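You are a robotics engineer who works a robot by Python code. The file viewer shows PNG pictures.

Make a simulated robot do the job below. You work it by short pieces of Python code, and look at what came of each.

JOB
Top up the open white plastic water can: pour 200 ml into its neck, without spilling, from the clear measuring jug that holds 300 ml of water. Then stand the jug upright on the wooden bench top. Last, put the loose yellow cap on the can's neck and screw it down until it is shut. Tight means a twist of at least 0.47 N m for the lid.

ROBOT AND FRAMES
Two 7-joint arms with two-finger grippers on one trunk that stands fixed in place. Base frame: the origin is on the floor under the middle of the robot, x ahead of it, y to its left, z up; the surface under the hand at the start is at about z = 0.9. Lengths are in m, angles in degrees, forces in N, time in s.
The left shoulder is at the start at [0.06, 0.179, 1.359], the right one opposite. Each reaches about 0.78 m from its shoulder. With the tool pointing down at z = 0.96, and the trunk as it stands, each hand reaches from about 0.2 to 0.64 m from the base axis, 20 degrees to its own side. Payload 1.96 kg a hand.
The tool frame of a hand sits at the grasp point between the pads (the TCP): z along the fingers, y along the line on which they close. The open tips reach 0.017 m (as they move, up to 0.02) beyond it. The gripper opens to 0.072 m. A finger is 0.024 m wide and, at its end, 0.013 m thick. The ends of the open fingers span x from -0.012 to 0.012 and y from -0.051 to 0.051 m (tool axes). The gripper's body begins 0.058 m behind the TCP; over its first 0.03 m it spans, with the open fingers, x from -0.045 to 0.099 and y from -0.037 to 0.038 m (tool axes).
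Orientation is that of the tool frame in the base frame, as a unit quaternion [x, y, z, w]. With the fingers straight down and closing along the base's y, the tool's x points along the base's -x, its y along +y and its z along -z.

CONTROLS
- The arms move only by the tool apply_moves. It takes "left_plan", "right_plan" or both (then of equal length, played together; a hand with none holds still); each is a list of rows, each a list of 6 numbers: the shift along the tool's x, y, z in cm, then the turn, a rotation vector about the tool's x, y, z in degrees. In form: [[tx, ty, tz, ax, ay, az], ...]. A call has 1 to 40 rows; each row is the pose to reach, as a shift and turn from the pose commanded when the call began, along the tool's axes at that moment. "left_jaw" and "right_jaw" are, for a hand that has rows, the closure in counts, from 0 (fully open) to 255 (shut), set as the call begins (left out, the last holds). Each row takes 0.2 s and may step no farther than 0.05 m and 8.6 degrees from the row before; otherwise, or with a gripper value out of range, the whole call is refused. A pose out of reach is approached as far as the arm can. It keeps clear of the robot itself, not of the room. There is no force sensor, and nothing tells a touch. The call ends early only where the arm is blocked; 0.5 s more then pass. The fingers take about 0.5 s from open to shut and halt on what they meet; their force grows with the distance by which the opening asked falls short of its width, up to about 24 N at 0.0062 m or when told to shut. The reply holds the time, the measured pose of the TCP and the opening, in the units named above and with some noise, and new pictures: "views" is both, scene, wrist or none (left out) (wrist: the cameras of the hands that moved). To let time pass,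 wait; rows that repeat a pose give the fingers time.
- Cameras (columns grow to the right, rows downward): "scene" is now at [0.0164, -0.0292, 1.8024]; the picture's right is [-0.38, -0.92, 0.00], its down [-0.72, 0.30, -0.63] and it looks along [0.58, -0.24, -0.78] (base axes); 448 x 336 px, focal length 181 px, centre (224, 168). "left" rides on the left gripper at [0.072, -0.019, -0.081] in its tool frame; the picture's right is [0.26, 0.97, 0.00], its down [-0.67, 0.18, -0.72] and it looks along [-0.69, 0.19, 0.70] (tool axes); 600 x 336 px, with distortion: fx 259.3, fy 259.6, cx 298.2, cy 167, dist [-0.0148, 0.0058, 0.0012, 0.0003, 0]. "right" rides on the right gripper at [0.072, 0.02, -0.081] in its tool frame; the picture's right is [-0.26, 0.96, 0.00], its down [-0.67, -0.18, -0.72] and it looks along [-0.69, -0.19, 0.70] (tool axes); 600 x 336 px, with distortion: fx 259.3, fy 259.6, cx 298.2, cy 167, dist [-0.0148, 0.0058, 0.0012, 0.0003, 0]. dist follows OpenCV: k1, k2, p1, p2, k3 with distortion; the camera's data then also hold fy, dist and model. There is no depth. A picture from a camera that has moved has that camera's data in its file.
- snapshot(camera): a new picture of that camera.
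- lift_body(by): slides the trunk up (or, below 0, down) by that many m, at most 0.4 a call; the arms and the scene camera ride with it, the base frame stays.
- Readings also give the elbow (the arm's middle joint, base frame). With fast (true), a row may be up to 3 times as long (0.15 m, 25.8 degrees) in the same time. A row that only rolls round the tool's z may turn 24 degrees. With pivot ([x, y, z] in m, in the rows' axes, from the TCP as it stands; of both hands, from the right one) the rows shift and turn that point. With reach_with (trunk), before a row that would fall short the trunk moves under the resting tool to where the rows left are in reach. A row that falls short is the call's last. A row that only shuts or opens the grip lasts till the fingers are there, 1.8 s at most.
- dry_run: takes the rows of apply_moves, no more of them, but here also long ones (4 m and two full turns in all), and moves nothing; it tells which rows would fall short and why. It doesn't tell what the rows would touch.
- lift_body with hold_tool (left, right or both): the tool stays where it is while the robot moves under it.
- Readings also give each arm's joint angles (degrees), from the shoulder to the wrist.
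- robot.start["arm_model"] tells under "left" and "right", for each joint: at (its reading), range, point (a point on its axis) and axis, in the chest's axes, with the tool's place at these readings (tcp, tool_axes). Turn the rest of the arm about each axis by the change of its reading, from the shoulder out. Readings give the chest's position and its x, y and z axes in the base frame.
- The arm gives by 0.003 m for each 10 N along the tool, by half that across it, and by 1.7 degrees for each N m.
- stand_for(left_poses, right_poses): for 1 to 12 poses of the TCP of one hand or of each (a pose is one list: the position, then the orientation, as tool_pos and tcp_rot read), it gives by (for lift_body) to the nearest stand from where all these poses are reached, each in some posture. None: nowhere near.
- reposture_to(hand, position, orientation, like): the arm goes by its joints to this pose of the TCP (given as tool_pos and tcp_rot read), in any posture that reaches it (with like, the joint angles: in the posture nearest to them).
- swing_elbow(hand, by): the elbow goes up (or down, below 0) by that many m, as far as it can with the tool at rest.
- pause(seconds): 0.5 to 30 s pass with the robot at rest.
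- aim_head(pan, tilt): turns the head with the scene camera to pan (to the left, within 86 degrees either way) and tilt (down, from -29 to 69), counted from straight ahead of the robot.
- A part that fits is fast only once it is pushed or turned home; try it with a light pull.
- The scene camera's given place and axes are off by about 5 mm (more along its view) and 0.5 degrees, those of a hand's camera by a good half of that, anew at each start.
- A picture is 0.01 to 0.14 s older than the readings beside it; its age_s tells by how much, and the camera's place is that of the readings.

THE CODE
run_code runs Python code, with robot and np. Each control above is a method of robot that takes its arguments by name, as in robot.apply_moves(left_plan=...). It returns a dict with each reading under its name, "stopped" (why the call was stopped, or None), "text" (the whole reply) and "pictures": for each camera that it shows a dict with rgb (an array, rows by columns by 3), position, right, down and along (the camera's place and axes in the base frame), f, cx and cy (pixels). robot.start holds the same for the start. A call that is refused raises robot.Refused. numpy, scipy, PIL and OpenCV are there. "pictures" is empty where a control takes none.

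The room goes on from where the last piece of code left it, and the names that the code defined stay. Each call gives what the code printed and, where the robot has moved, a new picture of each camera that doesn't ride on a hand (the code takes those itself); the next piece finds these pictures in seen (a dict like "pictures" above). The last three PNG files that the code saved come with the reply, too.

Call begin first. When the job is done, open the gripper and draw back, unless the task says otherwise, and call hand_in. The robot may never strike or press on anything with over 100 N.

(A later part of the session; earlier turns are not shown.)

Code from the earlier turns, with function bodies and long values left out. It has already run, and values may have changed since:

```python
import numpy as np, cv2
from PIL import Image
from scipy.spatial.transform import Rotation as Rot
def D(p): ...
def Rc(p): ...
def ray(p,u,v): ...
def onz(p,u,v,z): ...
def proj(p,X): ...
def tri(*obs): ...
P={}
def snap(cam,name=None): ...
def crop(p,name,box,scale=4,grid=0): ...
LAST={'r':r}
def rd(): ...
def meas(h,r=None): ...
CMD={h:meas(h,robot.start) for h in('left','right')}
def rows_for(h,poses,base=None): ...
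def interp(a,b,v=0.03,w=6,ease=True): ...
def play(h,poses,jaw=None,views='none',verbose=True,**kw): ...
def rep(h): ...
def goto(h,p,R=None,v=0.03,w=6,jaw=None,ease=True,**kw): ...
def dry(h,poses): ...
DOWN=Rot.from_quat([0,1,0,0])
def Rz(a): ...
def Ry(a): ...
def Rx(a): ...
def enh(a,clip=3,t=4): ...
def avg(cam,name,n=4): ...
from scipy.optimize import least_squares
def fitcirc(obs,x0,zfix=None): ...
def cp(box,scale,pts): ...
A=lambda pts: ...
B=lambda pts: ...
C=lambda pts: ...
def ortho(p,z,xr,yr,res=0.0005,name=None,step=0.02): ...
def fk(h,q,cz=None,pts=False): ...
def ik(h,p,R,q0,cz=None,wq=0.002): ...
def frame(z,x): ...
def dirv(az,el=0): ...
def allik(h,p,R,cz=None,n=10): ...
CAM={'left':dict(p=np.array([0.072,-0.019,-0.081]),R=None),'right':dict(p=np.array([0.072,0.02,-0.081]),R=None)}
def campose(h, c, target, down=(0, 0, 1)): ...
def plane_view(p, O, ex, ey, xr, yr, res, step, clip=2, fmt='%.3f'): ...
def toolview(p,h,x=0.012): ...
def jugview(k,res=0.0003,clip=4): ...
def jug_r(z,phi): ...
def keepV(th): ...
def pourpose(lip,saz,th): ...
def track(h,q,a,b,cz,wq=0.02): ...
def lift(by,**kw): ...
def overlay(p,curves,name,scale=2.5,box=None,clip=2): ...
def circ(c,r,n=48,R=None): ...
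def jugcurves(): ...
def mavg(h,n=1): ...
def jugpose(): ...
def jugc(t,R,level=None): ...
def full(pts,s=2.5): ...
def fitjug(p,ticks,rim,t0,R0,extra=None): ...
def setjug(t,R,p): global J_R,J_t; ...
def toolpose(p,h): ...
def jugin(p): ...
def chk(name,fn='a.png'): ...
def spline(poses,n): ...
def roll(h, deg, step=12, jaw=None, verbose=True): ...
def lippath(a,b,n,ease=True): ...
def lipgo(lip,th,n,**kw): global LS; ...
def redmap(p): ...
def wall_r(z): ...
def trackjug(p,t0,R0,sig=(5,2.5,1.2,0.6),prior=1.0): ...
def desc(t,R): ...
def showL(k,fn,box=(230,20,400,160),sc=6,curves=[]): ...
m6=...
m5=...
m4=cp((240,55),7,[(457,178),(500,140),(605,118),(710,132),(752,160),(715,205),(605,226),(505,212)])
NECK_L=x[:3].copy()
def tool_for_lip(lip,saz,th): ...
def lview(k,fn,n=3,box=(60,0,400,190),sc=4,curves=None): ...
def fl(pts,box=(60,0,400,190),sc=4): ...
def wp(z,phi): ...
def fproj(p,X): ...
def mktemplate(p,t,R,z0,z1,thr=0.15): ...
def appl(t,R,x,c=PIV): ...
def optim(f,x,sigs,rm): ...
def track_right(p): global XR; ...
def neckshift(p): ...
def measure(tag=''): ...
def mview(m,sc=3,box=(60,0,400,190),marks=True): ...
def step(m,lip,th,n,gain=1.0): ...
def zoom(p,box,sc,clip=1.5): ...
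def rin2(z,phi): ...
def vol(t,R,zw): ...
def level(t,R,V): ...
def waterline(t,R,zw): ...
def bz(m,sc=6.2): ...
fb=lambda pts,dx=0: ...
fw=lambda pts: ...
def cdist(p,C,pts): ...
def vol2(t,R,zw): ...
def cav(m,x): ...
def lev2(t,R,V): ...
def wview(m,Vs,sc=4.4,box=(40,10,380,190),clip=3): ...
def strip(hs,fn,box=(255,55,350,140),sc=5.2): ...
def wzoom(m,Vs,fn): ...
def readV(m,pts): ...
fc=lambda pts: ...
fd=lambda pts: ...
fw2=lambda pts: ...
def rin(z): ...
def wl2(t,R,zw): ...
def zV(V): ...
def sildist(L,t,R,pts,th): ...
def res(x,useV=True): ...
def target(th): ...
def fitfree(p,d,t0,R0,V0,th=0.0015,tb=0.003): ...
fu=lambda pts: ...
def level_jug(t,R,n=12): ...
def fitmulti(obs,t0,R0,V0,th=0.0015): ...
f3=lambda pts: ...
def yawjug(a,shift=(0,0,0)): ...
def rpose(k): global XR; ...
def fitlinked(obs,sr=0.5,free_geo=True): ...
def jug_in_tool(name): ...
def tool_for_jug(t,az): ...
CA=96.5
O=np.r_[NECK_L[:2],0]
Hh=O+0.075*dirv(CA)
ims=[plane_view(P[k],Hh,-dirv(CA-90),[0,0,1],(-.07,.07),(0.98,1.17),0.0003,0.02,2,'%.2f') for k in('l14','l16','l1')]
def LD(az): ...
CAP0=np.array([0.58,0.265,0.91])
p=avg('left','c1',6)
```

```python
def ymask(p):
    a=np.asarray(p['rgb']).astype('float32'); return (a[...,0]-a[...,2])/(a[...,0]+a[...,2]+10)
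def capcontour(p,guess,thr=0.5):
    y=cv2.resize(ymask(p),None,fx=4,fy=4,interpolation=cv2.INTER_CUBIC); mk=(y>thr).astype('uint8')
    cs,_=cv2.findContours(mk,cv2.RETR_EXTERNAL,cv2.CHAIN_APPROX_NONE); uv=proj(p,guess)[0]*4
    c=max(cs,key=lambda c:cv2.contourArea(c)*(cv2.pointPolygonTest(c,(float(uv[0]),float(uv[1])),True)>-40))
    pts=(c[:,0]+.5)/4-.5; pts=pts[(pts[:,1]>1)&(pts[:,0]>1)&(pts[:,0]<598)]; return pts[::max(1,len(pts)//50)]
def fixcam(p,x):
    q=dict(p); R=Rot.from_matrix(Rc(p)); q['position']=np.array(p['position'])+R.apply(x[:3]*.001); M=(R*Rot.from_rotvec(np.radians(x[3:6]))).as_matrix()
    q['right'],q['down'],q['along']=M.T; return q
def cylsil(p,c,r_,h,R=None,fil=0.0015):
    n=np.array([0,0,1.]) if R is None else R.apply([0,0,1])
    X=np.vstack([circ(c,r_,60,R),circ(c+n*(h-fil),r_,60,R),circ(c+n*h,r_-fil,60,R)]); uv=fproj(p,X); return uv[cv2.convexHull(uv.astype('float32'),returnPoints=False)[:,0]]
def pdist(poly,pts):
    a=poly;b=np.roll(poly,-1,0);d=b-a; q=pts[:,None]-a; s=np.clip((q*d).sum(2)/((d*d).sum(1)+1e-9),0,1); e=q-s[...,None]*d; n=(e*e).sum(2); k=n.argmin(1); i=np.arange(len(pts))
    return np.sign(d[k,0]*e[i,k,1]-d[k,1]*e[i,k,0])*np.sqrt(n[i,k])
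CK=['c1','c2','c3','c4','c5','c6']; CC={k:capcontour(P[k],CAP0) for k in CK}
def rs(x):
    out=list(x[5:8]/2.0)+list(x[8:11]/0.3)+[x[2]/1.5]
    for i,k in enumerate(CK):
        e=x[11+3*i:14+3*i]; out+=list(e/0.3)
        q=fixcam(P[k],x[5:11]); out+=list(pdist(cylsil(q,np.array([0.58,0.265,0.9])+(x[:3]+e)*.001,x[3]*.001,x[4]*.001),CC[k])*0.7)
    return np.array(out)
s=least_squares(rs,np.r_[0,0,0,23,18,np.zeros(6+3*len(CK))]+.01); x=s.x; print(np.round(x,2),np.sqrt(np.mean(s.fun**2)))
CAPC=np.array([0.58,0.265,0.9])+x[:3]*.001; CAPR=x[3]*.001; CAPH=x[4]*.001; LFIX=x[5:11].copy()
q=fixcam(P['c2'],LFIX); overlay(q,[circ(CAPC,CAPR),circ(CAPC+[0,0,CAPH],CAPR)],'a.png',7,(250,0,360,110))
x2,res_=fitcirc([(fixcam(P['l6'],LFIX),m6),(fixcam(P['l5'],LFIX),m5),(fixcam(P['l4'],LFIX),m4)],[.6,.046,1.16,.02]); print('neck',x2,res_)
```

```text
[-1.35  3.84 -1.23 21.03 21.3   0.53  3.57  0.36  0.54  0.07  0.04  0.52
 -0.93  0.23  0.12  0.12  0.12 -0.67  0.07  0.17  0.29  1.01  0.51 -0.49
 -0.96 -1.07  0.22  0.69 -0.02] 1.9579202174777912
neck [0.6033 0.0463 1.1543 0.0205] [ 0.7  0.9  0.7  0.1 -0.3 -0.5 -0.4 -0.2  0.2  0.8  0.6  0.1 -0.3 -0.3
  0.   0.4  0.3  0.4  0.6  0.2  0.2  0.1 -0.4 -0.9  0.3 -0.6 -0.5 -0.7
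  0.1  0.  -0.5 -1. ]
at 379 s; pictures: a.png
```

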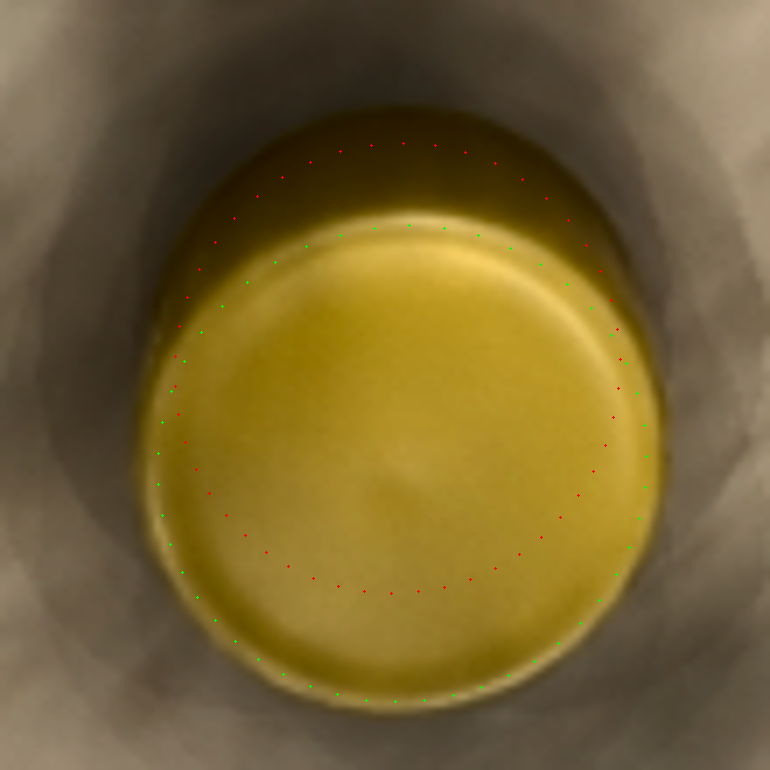

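```python
for k in('c2','c4'):
    y=ymask(P[k]); u,v=proj(P[k],CAP0+[0,0.003,0.01])[0].astype(int); print(np.round(y[0:115:3,u],2)); print(np.round(y[v,u-50:u+50:3],2))
Image.fromarray(np.clip(np.hstack([ymask(P[k])[:130,230:370] for k in('c1','c2','c3','c4','c5')])*300,0,255).astype('uint8')).resize((1400,260)).save('a.png')
```

```text
[0.15 0.16 0.15 0.14 0.13 0.3  0.49 0.5  0.54 0.65 0.42 0.51 0.51 0.6
 0.65 0.67 0.66 0.64 0.62 0.61 0.58 0.55 0.51 0.54 0.58 0.54 0.51 0.5
 0.48 0.46 0.46 0.48 0.58 0.46 0.22 0.13 0.13 0.13 0.13]
[0.16 0.16 0.17 0.16 0.33 0.45 0.59 0.52 0.49 0.48 0.49 0.49 0.49 0.5
 0.51 0.55 0.56 0.56 0.54 0.55 0.55 0.56 0.56 0.57 0.59 0.6  0.59 0.59
 0.46 0.18 0.15 0.15 0.15 0.15]
[0.16 0.16 0.16 0.18 0.47 0.55 0.53 0.52 0.63 0.52 0.59 0.66 0.67 0.69
 0.69 0.68 0.68 0.67 0.67 0.69 0.67 0.65 0.65 0.64 0.66 0.65 0.64 0.64
 0.63 0.64 0.64 0.56 0.51 0.2  0.14 0.15 0.14 0.13 0.14]
[0.13 0.12 0.17 0.47 0.61 0.6  0.59 0.58 0.58 0.56 0.56 0.57 0.59 0.64
 0.67 0.65 0.64 0.65 0.67 0.66 0.66 0.67 0.69 0.68 0.67 0.67 0.68 0.55
 0.27 0.16 0.16 0.16 0.16 0.16]
at 379 s; pictures: a.png
```

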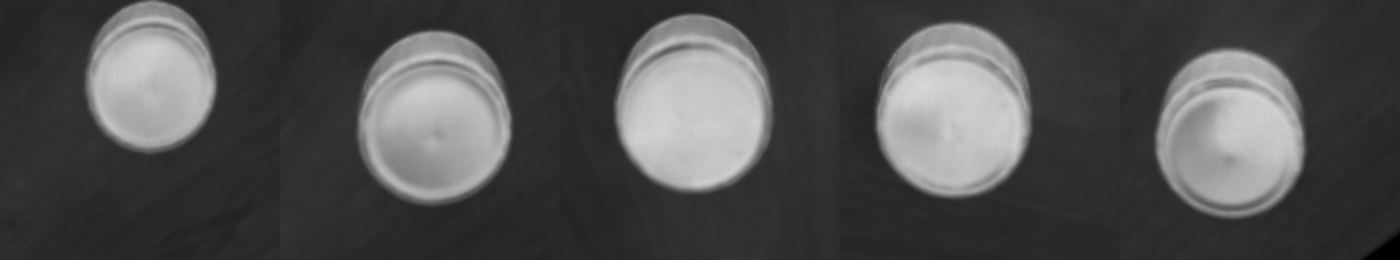

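```python
CC={k:capcontour(P[k],CAP0,0.33) for k in CK}
s=least_squares(rs,np.r_[0,0,0,23,18,np.zeros(6+3*len(CK))]+.01); x=s.x; print(np.round(x,2),np.sqrt(np.mean(s.fun**2)))
CAPC=np.array([0.58,0.265,0.9])+x[:3]*.001; CAPR=x[3]*.001; CAPH=x[4]*.001; LFIX=x[5:11].copy()
q=fixcam(P['c2'],LFIX); overlay(q,[circ(CAPC,CAPR),circ(CAPC+[0,0,CAPH],CAPR)],'a.png',7,(250,0,360,110))
x2,res_=fitcirc([(fixcam(P['l6'],LFIX),m6),(fixcam(P['l5'],LFIX),m5),(fixcam(P['l4'],LFIX),m4)],[.6,.046,1.16,.02]); print('neck',x2,res_)
print(tri((fixcam(P['l1'],LFIX),103,47),(fixcam(P['l6'],LFIX),308,129)),onz(fixcam(P['l1'],LFIX),284,18,0.915))
```

```text
[-0.95  4.62 -1.11 22.93 22.15  0.56  2.96  0.08  0.21  0.25  0.23  0.1
 -0.76  0.09 -0.18  0.04 -0.12  0.22  0.4  -0.   -0.23 -0.16  0.24  0.04
  0.01  0.01  0.05  0.48 -0.26] 0.3706351608485072
neck [0.6044 0.0455 1.155  0.0206] [ 0.7  1.   0.8  0.1 -0.4 -0.7 -0.7 -0.4  0.1  0.8  0.5  0.1 -0.5 -0.4
 -0.   0.3  0.2  0.4  0.6  0.3  0.4  0.3 -0.4 -1.   0.2 -0.5 -0.2 -0.5
  0.1  0.2 -0.3 -1.1]
(array([0.6041, 0.0434, 1.1452]), [0.0013, 0.0013]) [0.5742 0.2717 0.915 ]
at 379 s; pictures: a.png
```

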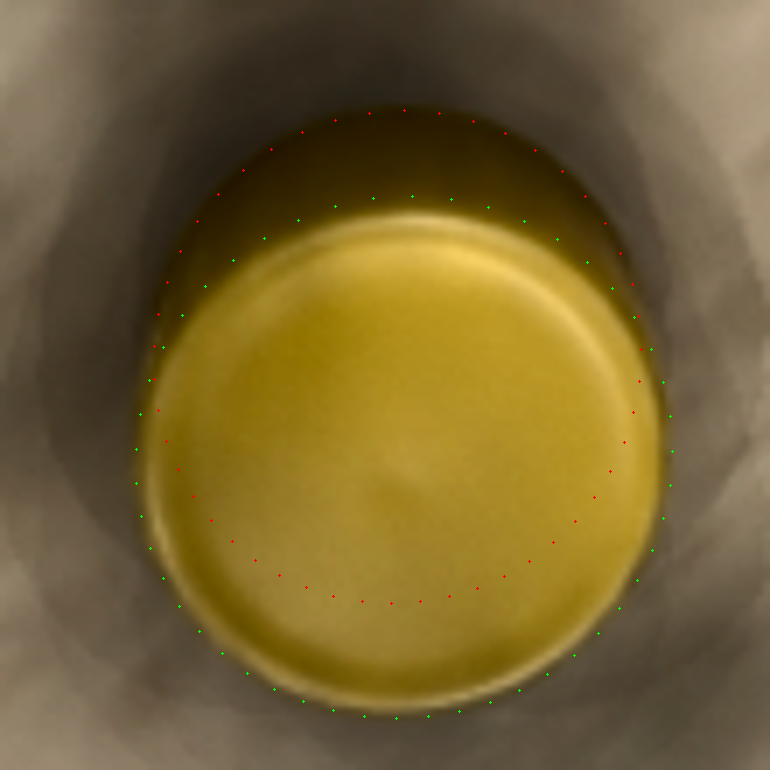

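```python
def tmeas(h,n=6,name=None):
    p=avg(h,name or 'tmp',n); return toolpose(p,h)
def settle(h,p,R=None,tol=0.0006,it=4,axes=(1,1,1),verbose=True):
    p=np.array(p,float)
    for i in range(it):
        pm,Rm=tmeas(h,4); e=(p-pm)*axes
        if np.linalg.norm(e)<tol: break
        play(h,[(CMD[h][0]+e*0.8,CMD[h][1])]*2,verbose=False)
    pm,Rm=tmeas(h,6)
    if verbose: print('settled',pm,np.round((pm-p)*1000,1),'tilt',np.round(Rm.apply([0,0,1]),4))
    return pm,Rm
# check my nominal mount against the readings
for h in('left','right'):
    ds=[];rs_=[]
    for i in range(6):
        r=robot.apply_moves(**{h+'_plan':[[0]*6]},views='wrist'); LAST['r']=r; p=r['pictures'][h]; pp,RR=meas(h)
        ds.append(RR.inv().apply(p['position']-pp)); rs_.append(RR.inv()*Rot.from_matrix(Rc(p)))
    CAM[h]['p']=np.mean(ds,0); Rm=Rot.concatenate(rs_).mean(); print(h,CAM[h]['p'],np.std(ds,0),(Rm*CAM[h]['R'].inv()).as_rotvec(degrees=True)); CAM[h]['R']=Rm
goto('left',np.r_[CAPC[:2],0.955],LD(125),v=0.01)
settle('left',np.r_[CAPC[:2],0.955])
goto('left',CMD['left'][0]+[0,0,-0.0315],v=0.006)
pm,Rm=settle('left',np.r_[CAPC[:2],0.9235])
p=avg('left','c7',4); q=fixcam(p,LFIX); overlay(q,[circ(CAPC,CAPR),circ(CAPC+[0,0,CAPH],CAPR)],'a.png',2.4)
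```

```text
left [ 0.0726 -0.0201 -0.0798] [0.0003 0.0002 0.0003] [0.0259 0.0824 0.2158]
right [ 0.0705  0.0206 -0.0818] [0. 0. 0.] [ 0.0187  0.3916 -0.0116]
left t 384.5 pos [0.5763 0.2674 0.9568] err mm [-2.7 -2.2  1.8] rot err [ 0.1  -0.05 -0.03] w 0.072 q [37.8, 87.0, 57.6, 60.7, 109.8, -63.7, 142.5] elb [0.2907, 0.3214, 1.2736] chest z 1.2776
settled [0.5782 0.2708 0.9539] [-0.8  1.2 -1.1] tilt [ 0.002   0.0007 -1.    ]
left t 388.8 pos [0.5781 0.2716 0.9219] err mm [-3.  -0.9 -0.3] rot err [ 0.1  -0.05 -0.03] w 0.072 q [35.5, 91.8, 56.4, 54.8, 109.2, -61.8, 140.0] elb [0.2989, 0.3135, 1.2464] chest z 1.2776
settled [0.5802 0.2707 0.9242] [1.2 1.1 0.7] tilt [ 0.0023  0.     -1.    ]
at 391 s; pictures: scene, a.png
```

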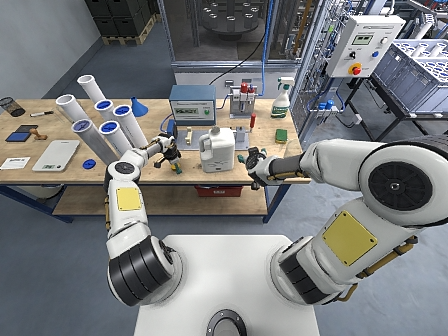

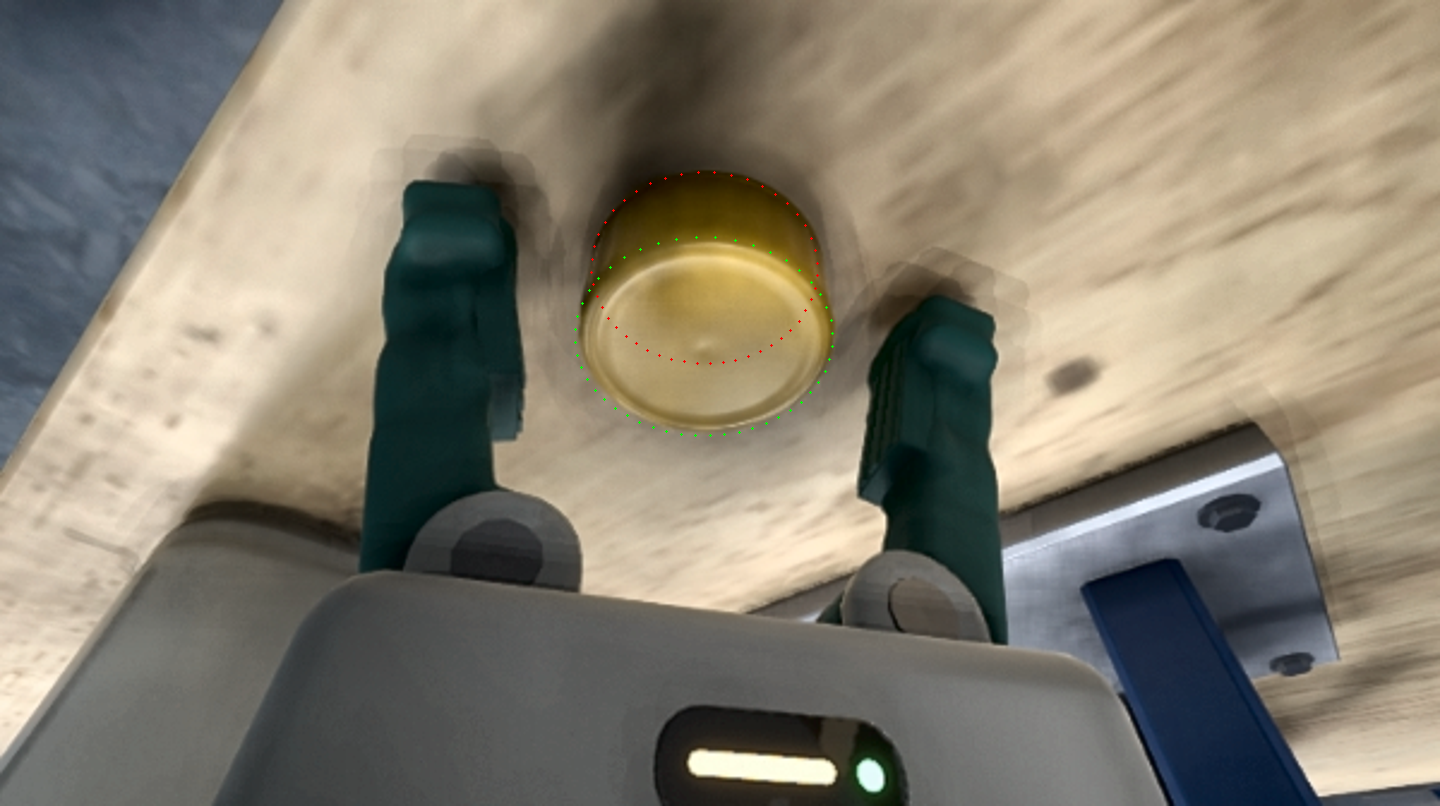

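```python
def mount(sg):
    yaw=np.radians(15.1); pit=np.radians(45.8)
    rt=np.array([sg*np.sin(yaw),np.cos(yaw),0]); h=np.array([-np.cos(yaw),sg*np.sin(yaw),0]); al=h*np.sin(pit)+np.array([0,0,1])*np.cos(pit); dn=np.cross(al,rt)
    return Rot.from_matrix(np.array([rt,dn,al]).T)
for h,sg in(('left',1),('right',-1)):
    print((mount(sg)*CAM[h]['R'].inv()).as_rotvec(degrees=True),mount(sg).as_matrix().T); CAM[h]['R']=mount(sg); CAM[h]['p']=np.array([0.072,-0.0195*sg,-0.081])
pm,Rm=settle('left',np.r_[CAPC[:2],0.9235],tol=0.0007,it=3); print('cap in tool',Rm.inv().apply(CAPC-pm))
play('left',[CMD['left']]*3,jaw=80)
play('left',[CMD['left']]*4,jaw=255)
p=avg('left','c8',4)
goto('left',CMD['left'][0]+[0,0,0.03],v=0.008)
p=avg('left','c9',4); Image.fromarray(np.hstack([overlay(P['c8'],[],None,3.3,(180,30,410,230)),overlay(p,[],None,3.3,(180,30,410,230))])).save('a.png')
```

```text
[-0.0057 -0.2739  0.0099] [[ 0.2605  0.9655  0.    ]
 [-0.6731  0.1816 -0.7169]
 [-0.6922  0.1868  0.6972]]
[-0.0046 -0.3013 -0.0622] [[-0.2605  0.9655  0.    ]
 [-0.6731 -0.1816 -0.7169]
 [-0.6922 -0.1868  0.6972]]
settled [0.5788 0.2699 0.9235] [-0.3  0.3 -0. ] tilt [ 0.0002  0.0054 -1.    ]
cap in tool [-0.0005 -0.      0.0246]
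left t 393.8 pos [0.5784 0.2695 0.9243] err mm [-3.1 -1.7 -1.4] rot err [ 0.1  -0.05 -0.03] w 0.0486 q [35.5, 91.5, 56.5, 55.1, 109.3, -62.1, 140.2] elb [0.2959, 0.3121, 1.2503] chest z 1.2776
left t 395.2 pos [0.5792 0.2696 0.9263] err mm [-2.3 -1.6  0.6] rot err [ 0.05  0.1  -0.03] w 0.0474 q [35.5, 91.5, 56.6, 54.9, 109.4, -62.3, 140.1] elb [0.2985, 0.31, 1.2526] chest z 1.2776
left t 396.8 pos [0.5805 0.2705 0.9562] err mm [-1.  -0.7  0.5] rot err [ 0.05  0.1  -0.03] w 0.0474 q [37.3, 87.3, 57.7, 59.1, 110.4, -64.4, 141.3] elb [0.2924, 0.3184, 1.2711] chest z 1.2776
at 397 s; pictures: scene, a.png
```

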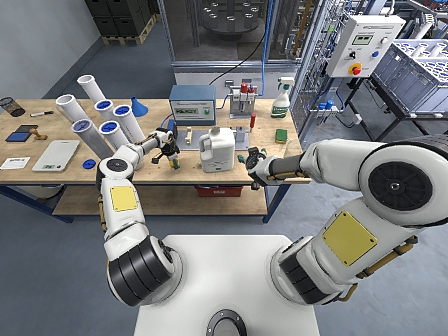

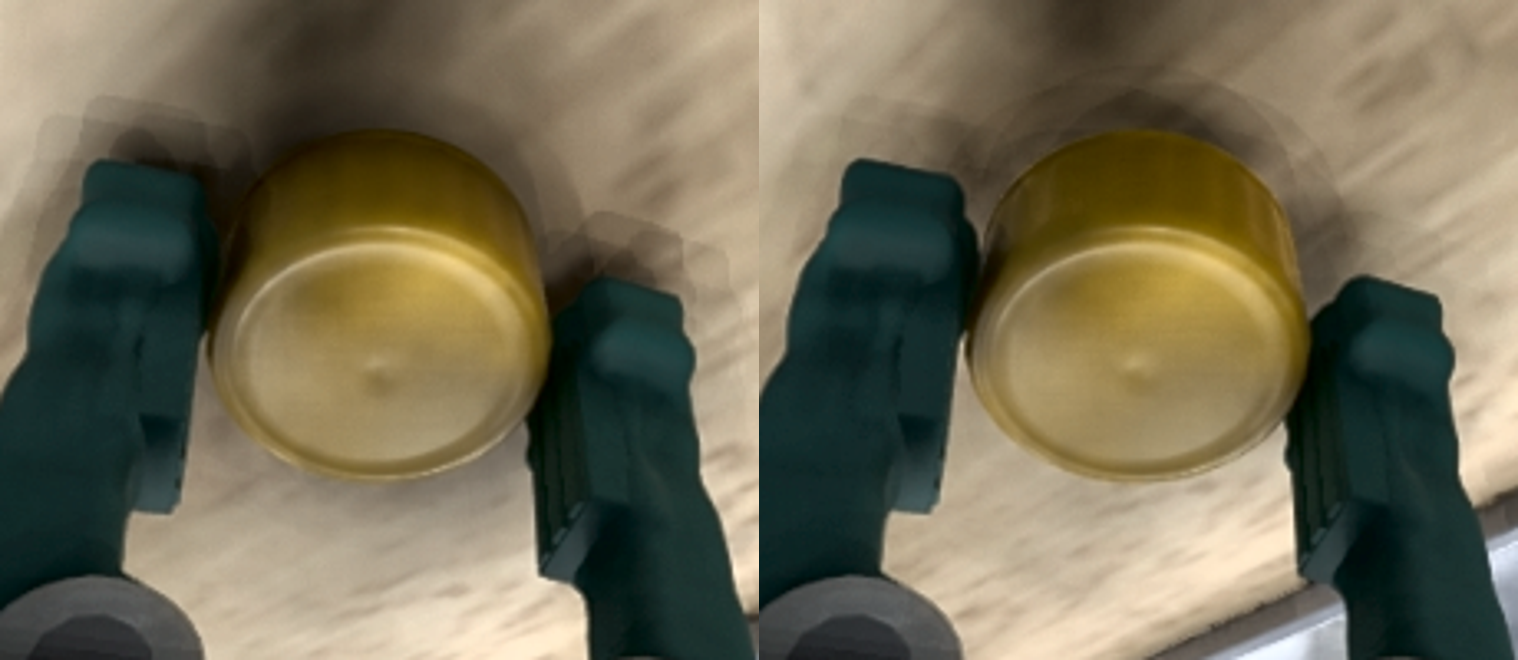

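```python
goto('left',[0.56,0.27,1.27],v=0.025)
HC=np.array([0.596,0.113,1.078]); HA=3.0
RH=frame(dirv(HA),[0,0,1])
cz=rd()['chest position'][2]
for nm,p_ in(('hold',HC),('pre',HC-0.10*dirv(HA)),('start',np.array([0.45,0.02,1.17]))):
    q,e=ik('right',p_,RH,np.array([30,90,75,100,10,-70,100.])); js=fk('right',q,None,True)[2]; print(nm,np.round(q),round(e,2),'elbow',js[3].round(2),'wrist',js[5].round(2))
q,e=ik('left',np.array([0.604,0.046,1.17]),LD(125),np.array(rd()['left_joint angles'])); print(np.round(q),e,fk('left',q,None,True)[2][3])
```

```text
left t 401.1 pos [0.5571 0.2694 1.2698] err mm [-2.9 -0.6 -0.2] rot err [ 0.05  0.1  -0.03] w 0.0474 q [45.2, 57.2, 76.0, 62.6, 125.1, -94.0, 139.5] elb [0.2472, 0.3197, 1.4203] chest z 1.2786
hold [  5. 101.  67.  80. -14. -78. 115.] 0.0 elbow [ 0.32 -0.17  1.21] wrist [0.41 0.1  1.08]
pre [  9. 102.  63. 102. -16. -96. 113.] 0.0 elbow [ 0.32 -0.19  1.21] wrist [0.31 0.1  1.08]
start [  30.   89.   67.  133.  -11. -102.  107.] 0.0 elbow [ 0.31 -0.28  1.27] wrist [0.26 0.01 1.17]
[  9.  72.  68.  45. 118. -88. 157.] 0.00013729506914894672 [0.3229 0.1876 1.3513]
at 401 s; pictures: scene
```

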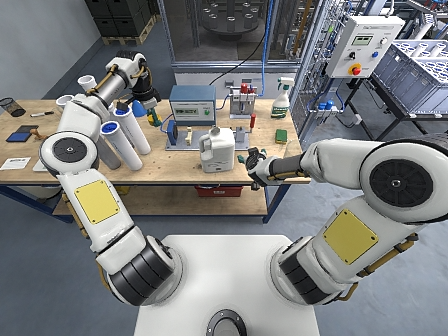

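```python
print(CMD['right'][1].as_matrix().T)
goto('right',[0.48,-0.10,1.22],v=0.03)
roll('right',160)
w1=([0.49,-0.02,1.20],RH); w2=(HC-0.11*dirv(HA)+[0,0,0.06],RH); w3=(HC-0.11*dirv(HA),RH)
dry('right',[w1,w2,w3,(HC,RH)])
```

```text
[[-0.5928 -0.2617 -0.7616]
 [-0.1602  0.9651 -0.207 ]
 [ 0.7893 -0.0007 -0.6141]]
right t 402.1 pos [ 0.4777 -0.0985  1.2219] err mm [-2.3  1.5  1.9] rot err [ 0.05  0.07 -0.04] w 0.0717 q [55.5, 6.0, 73.1, 136.1, 60.8, -19.9, -68.2] elb [0.1083, -0.195, 1.5462] chest z 1.2786
right t 405.5 pos [ 0.4781 -0.0997  1.2215] err mm [-1.9  0.3  1.5] rot err [-0.09  0.06 -0.11] w 0.0717 q [65.6, 46.2, 93.3, 135.9, 63.3, -52.5, 63.6] elb [0.172, -0.3413, 1.4672] chest z 1.2782
every row is in reach
at 406 s; pictures: scene
```

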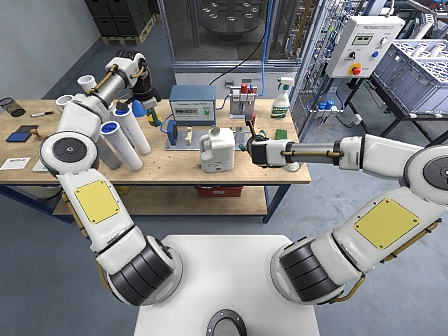

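```python
goto('right',*w1,jaw=120); goto('right',*w2)
p=avg('right','r45',3)
def barc(): return np.array([np.r_[HC[:2],z] for z in np.arange(1.03,1.105,0.005)])
overlay(p,[barc(),circ(NECK_L,0.0205,24)],'a.png',2)
goto('right',HC-0.075*dirv(HA),RH,v=0.015)
p=avg('right','r46',3); overlay(p,[barc(),circ(NECK_L,0.0205,24)],'b.png',2)
```

```text
right t 408.5 pos [ 0.4882 -0.0195  1.2002] err mm [-1.8  0.5  0.2] rot err [-0.09  0.16 -0.16] w 0.0384 q [36.5, 72.5, 68.2, 134.6, -1.1, -92.1, 117.6] elb [0.29, -0.31, 1.3455] chest z 1.2795
right t 410.6 pos [0.4852 0.1098 1.1401] err mm [-1.   2.6  2.1] rot err [-0.17  0.16 -0.25] w 0.0384 q [7.3, 87.0, 64.1, 111.0, -1.8, -100.6, 115.5] elb [0.3312, -0.1824, 1.2754] chest z 1.2795
right t 412.5 pos [0.5205 0.1107 1.0795] err mm [-0.6  1.6  1.5] rot err [-0.17  0.16 -0.25] w 0.0384 q [4.2, 93.4, 58.4, 98.1, -6.5, -93.8, 120.6] elb [0.3282, -0.1702, 1.2453] chest z 1.2785
at 413 s; pictures: scene, a.png, b.png
```

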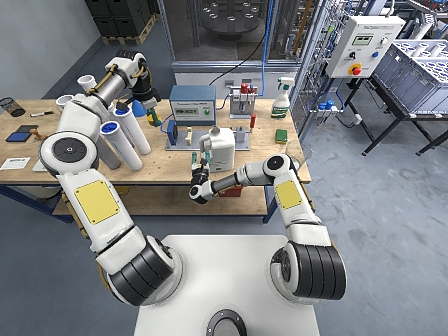

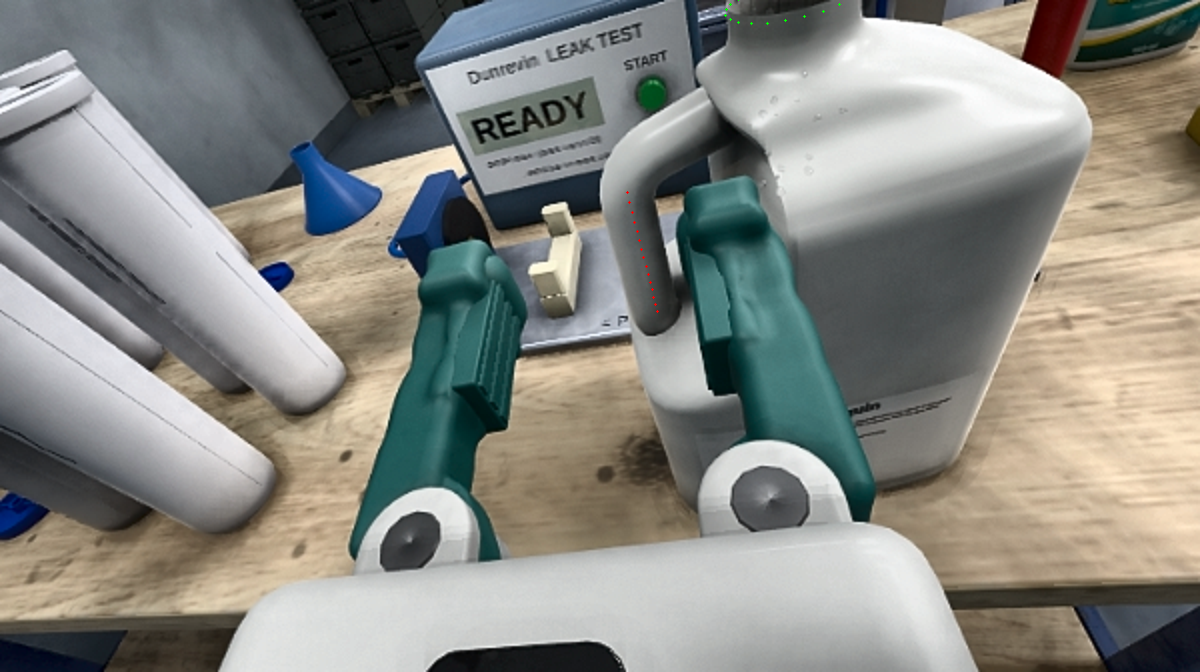

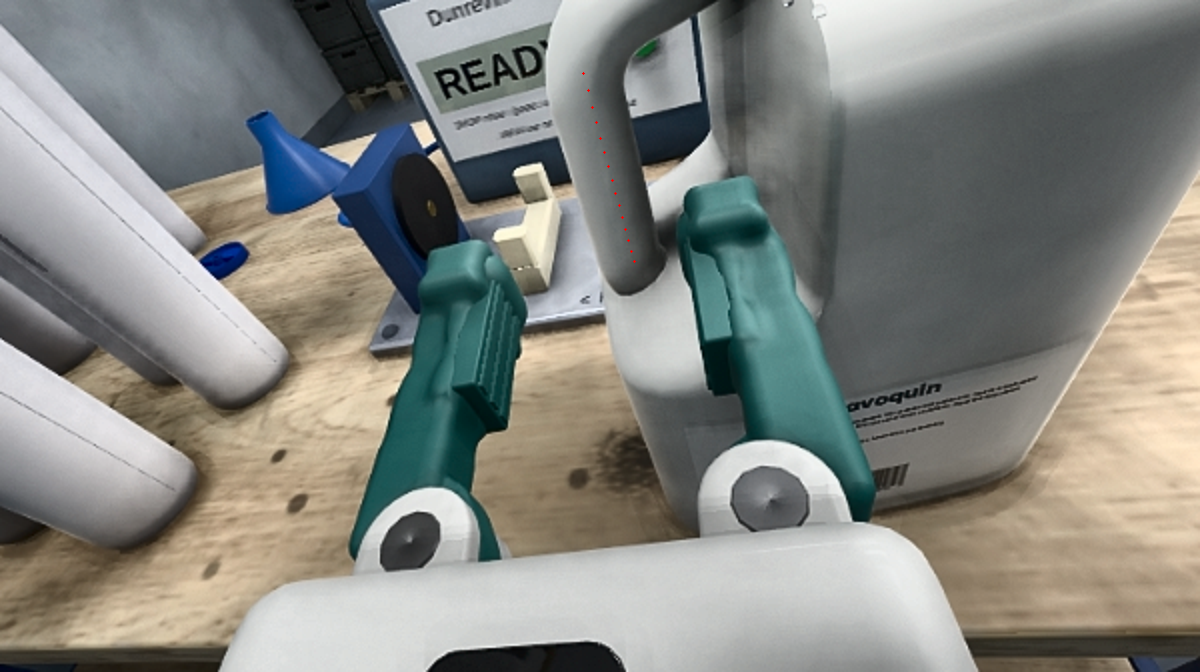

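```python
def canplane(p):
    # rectified view of the can's front face (label), to see any shift
    return plane_view(p,np.r_[NECK_L[:2],0]-0.052*dirv(CA-90),-dirv(CA),[0,0,1],(-.04,.09),(0.9,1.1),0.0005,0.02,2,'%.2f')
ims=[];fr=[canplane(P['r46'])]
for i,d in enumerate((0.05,0.03,0.015)):
    goto('right',HC-d*dirv(HA)+[0,-0.001,-0.001],RH,v=0.006)
    p=avg('right','h%d'%i,2); ims.append(overlay(p,[barc()],None,1.3,(120,0,500,336))); fr.append(canplane(p))
Image.fromarray(np.hstack(ims)).save('a.png'); Image.fromarray(np.hstack(fr)).save('b.png')
```

```text
right t 414.4 pos [0.5441 0.1132 1.0788] err mm [-2.   3.8  1.8] rot err [-0.17  0.16 -0.25] w 0.0384 q [3.7, 93.5, 58.8, 93.1, -6.4, -89.3, 120.8] elb [0.3293, -0.1671, 1.2464] chest z 1.2785
right t 415.8 pos [0.5666 0.1112 1.0768] err mm [ 0.6  0.8 -0.2] rot err [-0.25  0.16 -0.16] w 0.0384 q [3.1, 93.9, 58.9, 88.5, -6.4, -85.5, 121.2] elb [0.3292, -0.1629, 1.2431] chest z 1.2785
right t 416.9 pos [0.5801 0.1122 1.0779] err mm [-0.9  1.   0.9] rot err [-0.09  0.16 -0.33] w 0.0384 q [2.6, 94.0, 59.1, 85.5, -6.3, -82.9, 121.2] elb [0.3289, -0.1587, 1.2411] chest z 1.2785
at 417 s; pictures: scene, a.png, b.png
```

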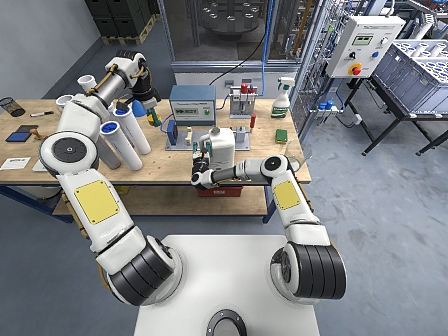

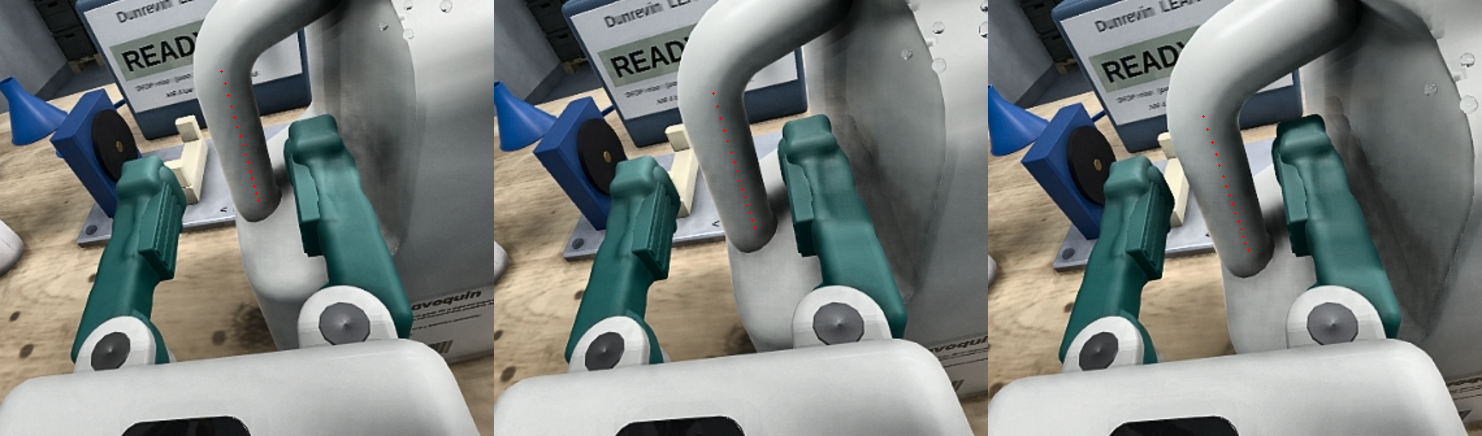

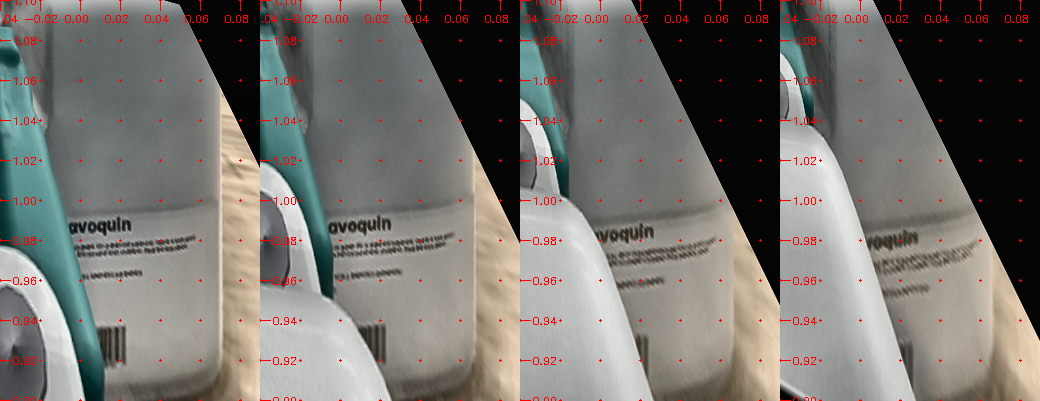

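```python
goto('right',HC-0.003*dirv(HA)+[0,-0.001,-0.001],RH,v=0.005)
p=avg('right','h3',2); ims=[overlay(p,[barc()],None,1.3,(120,0,500,336))]
play('right',[CMD['right']]*3,jaw=160)
p=avg('right','h4',2); ims.append(overlay(p,[barc()],None,1.3,(120,0,500,336)))
play('right',[CMD['right']]*4,jaw=255)
p=avg('right','h5',4); ims.append(overlay(p,[barc()],None,1.3,(120,0,500,336)))
Image.fromarray(np.hstack(ims)).save('a.png')
```

```text
right t 418.1 pos [0.5921 0.1132 1.0773] err mm [-0.9  1.4  0.3] rot err [-0.17  0.16 -0.08] w 0.0384 q [1.9, 94.3, 59.2, 82.3, -6.2, -80.4, 121.4] elb [0.3285, -0.1573, 1.2389] chest z 1.2785
right t 419.0 pos [0.5923 0.1134 1.0771] err mm [-0.7  1.6  0.1] rot err [-0.25  0.16 -0.16] w 0.0265 q [1.9, 94.3, 59.2, 82.3, -6.1, -80.4, 121.4] elb [0.3285, -0.1573, 1.2389] chest z 1.2785
right t 420.4 pos [0.593  0.1131 1.0778] err mm [-0.   1.3  0.8] rot err [-0.25  0.24 -0.16] w 0.0195 q [1.9, 94.2, 59.3, 82.3, -6.0, -80.3, 121.2] elb [0.326, -0.1568, 1.2411] chest z 1.2785
at 420 s; pictures: scene, a.png
```

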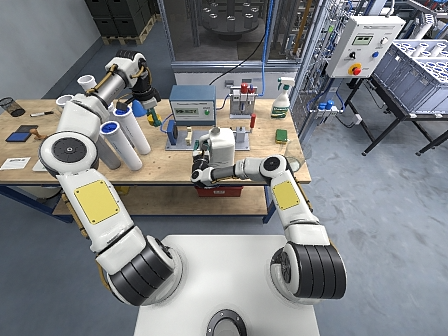

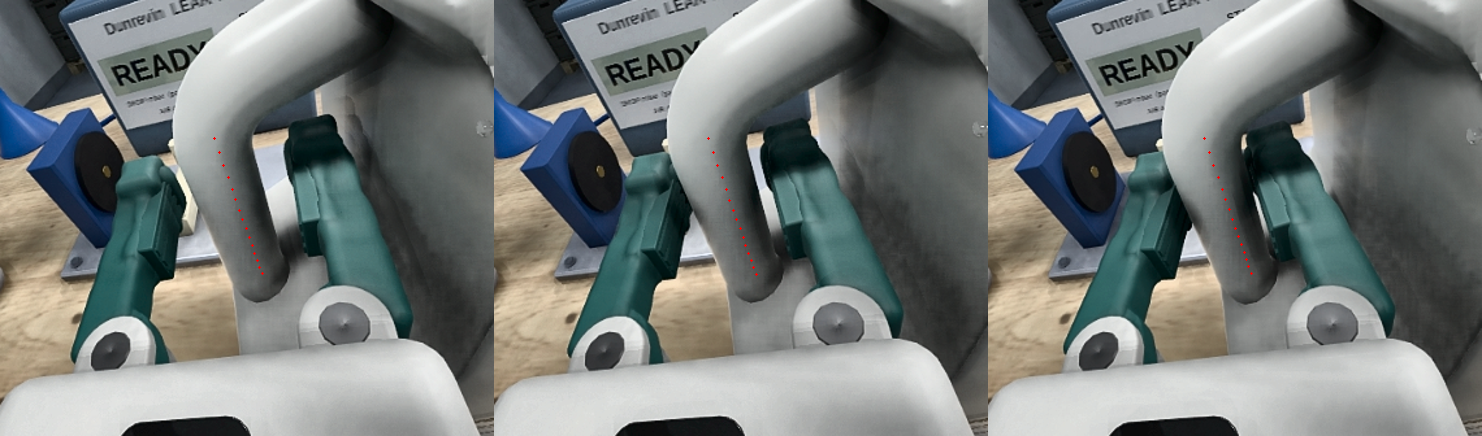

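```python
N0=np.array([0.604,0.046,1.155])
dry('left',[([0.604,0.046,1.26],LD(125)),([0.604,0.046,1.16],LD(125))])
goto('left',[0.604,0.046,1.26],LD(125),v=0.025)
p=avg('left','n1',6)
goto('left',[0.604,0.046,1.235],LD(125),v=0.01)
p=avg('left','n2',6)
roll('left',100); avg('left','n3',6)
roll('left',100); avg('left','n4',6)
roll('left',-200); avg('left','n5',6)
NB=(245,0,355,110)
Image.fromarray(np.vstack([np.hstack([overlay(fixcam(P[k],LFIX),[circ(N0,0.0205,16)],None,5.5,NB,3) for k in ks]) for ks in(('n1','n2'),('n3','n4'))])).save('a.png')
overlay(P['n5'],[],'b.png',2)
```

```text
every row is in reach
left t 424.3 pos [0.6014 0.0443 1.2579] err mm [-2.6 -1.7 -2.1] rot err [ 0.05  0.1  -0.03] w 0.0474 q [1.6, 66.0, 67.6, 30.3, 120.8, -100.1, 151.7] elb [0.3122, 0.1552, 1.3759] chest z 1.2785
left t 425.3 pos [0.6015 0.0468 1.2349] err mm [-2.5  0.8 -0.1] rot err [ 0.11  0.2  -0.03] w 0.0474 q [5.6, 66.4, 68.0, 37.9, 121.2, -96.0, 154.4] elb [0.3148, 0.171, 1.3751] chest z 1.2791
left t 427.5 pos [0.6017 0.044  1.2356] err mm [-2.3 -2.   0.6] rot err [-0.19  0.31  0.07] w 0.0474 q [6.4, 68.6, 74.6, 38.1, 115.1, -97.7, 55.7] elb [0.3186, 0.1747, 1.3692] chest z 1.2791
left t 429.7 pos [0.6005 0.0457 1.2358] err mm [-3.5 -0.3  0.8] rot err [-0.09  0.07  0.11] w 0.0474 q [7.7, 70.4, 80.2, 39.4, 109.9, -99.0, -43.2] elb [0.3202, 0.18, 1.3641] chest z 1.2791
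left t 434.3 pos [0.6017 0.047  1.2348] err mm [-2.3  1.  -0.2] rot err [-0.15 -0.05  0.23] w 0.0474 q [6.3, 65.9, 67.6, 39.3, 122.1, -95.3, 154.9] elb [0.3134, 0.1743, 1.3773] chest z 1.2791
at 434 s; pictures: scene, a.png, b.png
```

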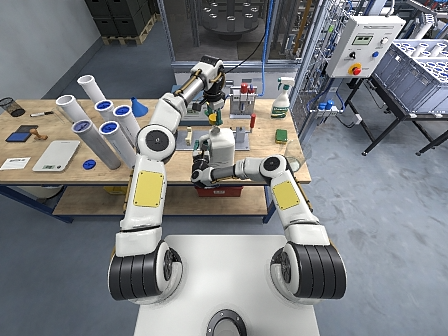

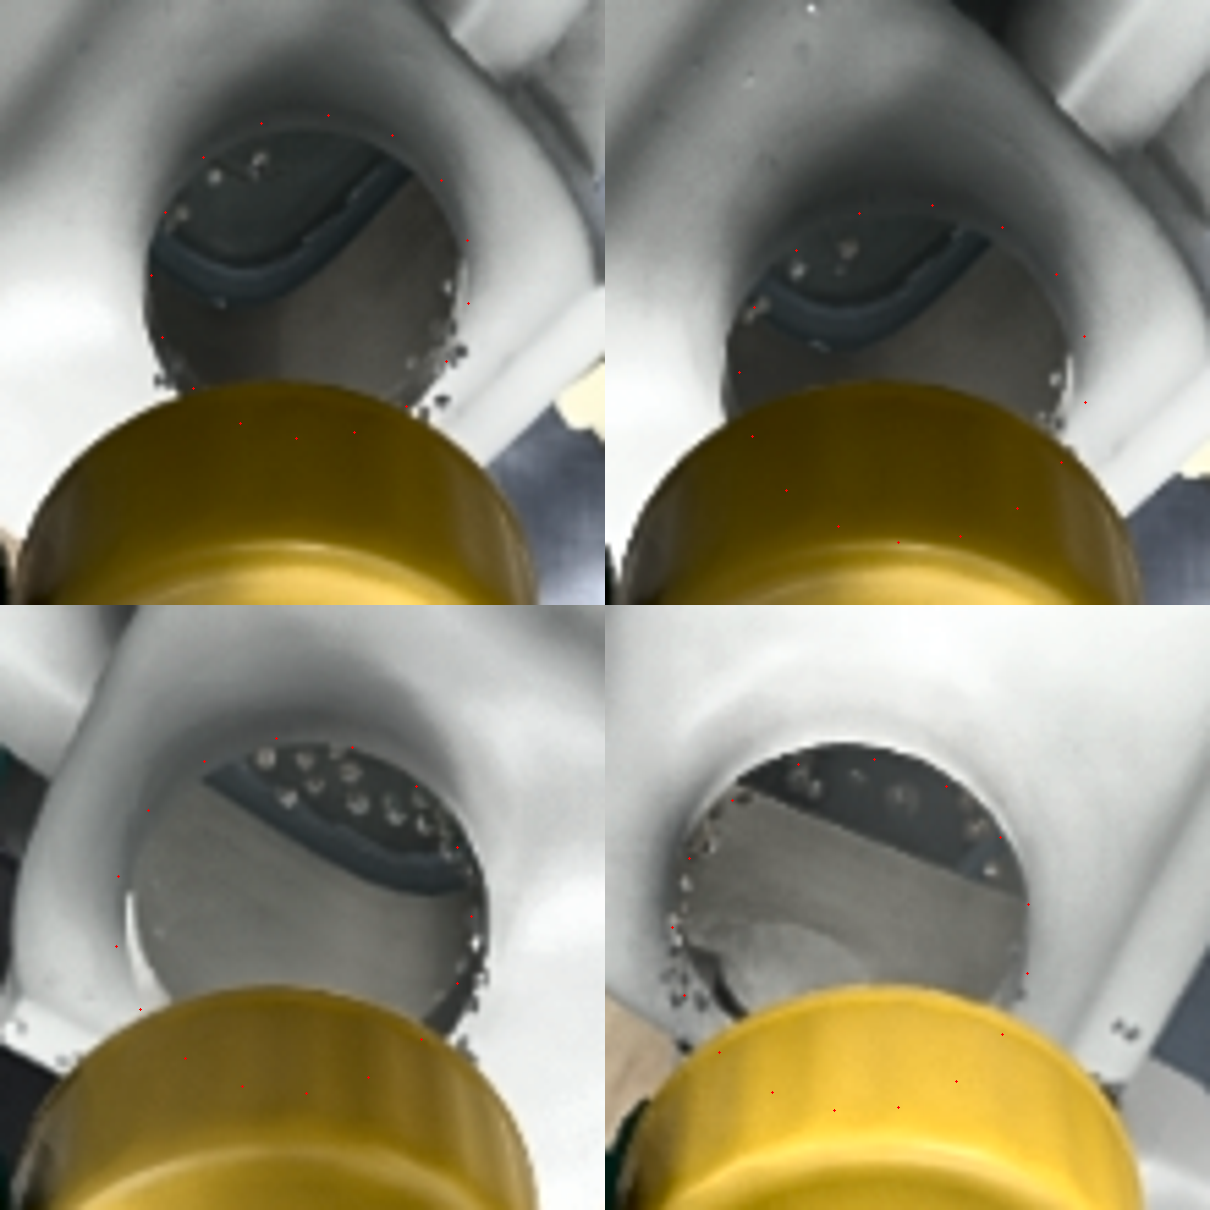

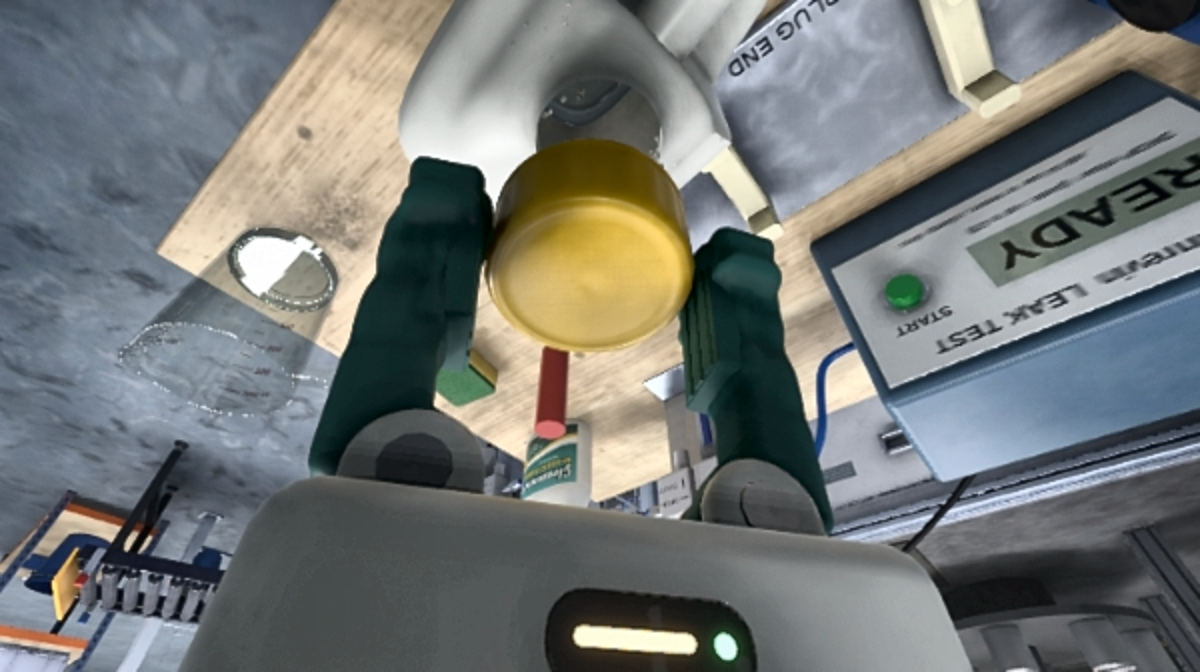

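```python
def tl(pts,dx=0,dy=0): return cp((245,0),5.5,[(x-dx,y-dy) for x,y in pts])
NO=[('n1',tl([(146,290),(160,215),(215,157),(300,130),(390,148),(450,215),(466,290),(450,355),(160,360)])),
('n2',tl([(724,380),(735,310),(790,245),(880,208),(980,228),(1050,290),(1076,370)],605)),
('n3',tl([(127,900),(145,825),(205,772),(300,742),(400,762),(465,830),(490,920),(480,1000),(145,985)],0,605)),
('n4',tl([(672,920),(690,845),(745,780),(840,741),(940,765),(1005,830),(1030,915),(1022,990)],605,605))]
x,res_=fitcirc([(fixcam(P[k],LFIX),pts) for k,pts in NO],[.604,.046,1.155,.02]); print(x,res_); NK=x[:3].copy()
def capinhand(p,fn=None,tilt=True):
    q=fixcam(p,LFIX); pt,Rt=toolpose(p,'left'); pts=capcontour(p,pt+Rt.apply([0,0,0.012]),0.33)
    def pose(x):
        Rc_=Rt*Rot.from_rotvec(np.radians([x[3],x[4],0]))*Rx(180); return pt+Rt.apply(np.array([0,0,0.0246])+x[:3]*.001),Rc_
    def rs(x):
        c,R=pose(x); return np.r_[pdist(cylsil(q,c,CAPR,CAPH,R),pts),x[:3]/3,x[3:]/(1.0 if tilt else 0.01)]
    s=least_squares(rs,np.zeros(5)+.01,loss='soft_l1',f_scale=0.5); c,R=pose(s.x)
    if fn: overlay(q,[circ(c,CAPR,R=R),circ(c+R.apply([0,0,CAPH]),CAPR,R=R)],fn,4,(200,40,400,200))
    return s.x,c,R,np.median(np.abs(s.fun[:-5]))
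for k in('c7','c8','c9','n2','n3','n4','n5'):
    x,c,R,e=capinhand(P[k]); print(k,np.round(x,2),c,round(e,2))
capinhand(P['n5'],'a.png');
```

```text
[0.6044 0.0444 1.1547 0.0208] [-0.6 -0.1 -0.7 -1.  -0.   0.1  0.1  0.  -0.1  1.1  1.9  1.4  1.2  0.2
 -0.4 -0.9 -0.1  1.2  0.  -0.1  0.6  0.3  0.6  2.1 -1.3  0.1 -0.4 -0.9
 -0.5 -0.8 -1.1 -1.4 -0.6]
c7 [ 9.75 -0.25 11.18  0.57 53.4 ] [0.5733 0.2791 0.8869] 6.39
c8 [-9.65  4.04 23.02  0.18  0.41] [0.5866 0.2644 0.8772] 9.2
c9 [10.85  2.43  8.39 -0.13 50.56] [0.5736 0.2809 0.922 ] 4.51
n2 [-4.3   1.16  5.32  0.02 -5.62] [0.6031 0.0428 1.2043] 2.55
n3 [-2.49 -0.03  3.04  0.49 -1.61] [0.5984 0.0437 1.2078] 0.31
n4 [-1.33 -0.05  1.81 -0.16  0.13] [0.5993 0.0472 1.2069] 0.21
n5 [-3.68  0.94  4.73  0.07 -4.06] [0.6025 0.043  1.2056] 3.28
at 434 s; pictures: a.png
```

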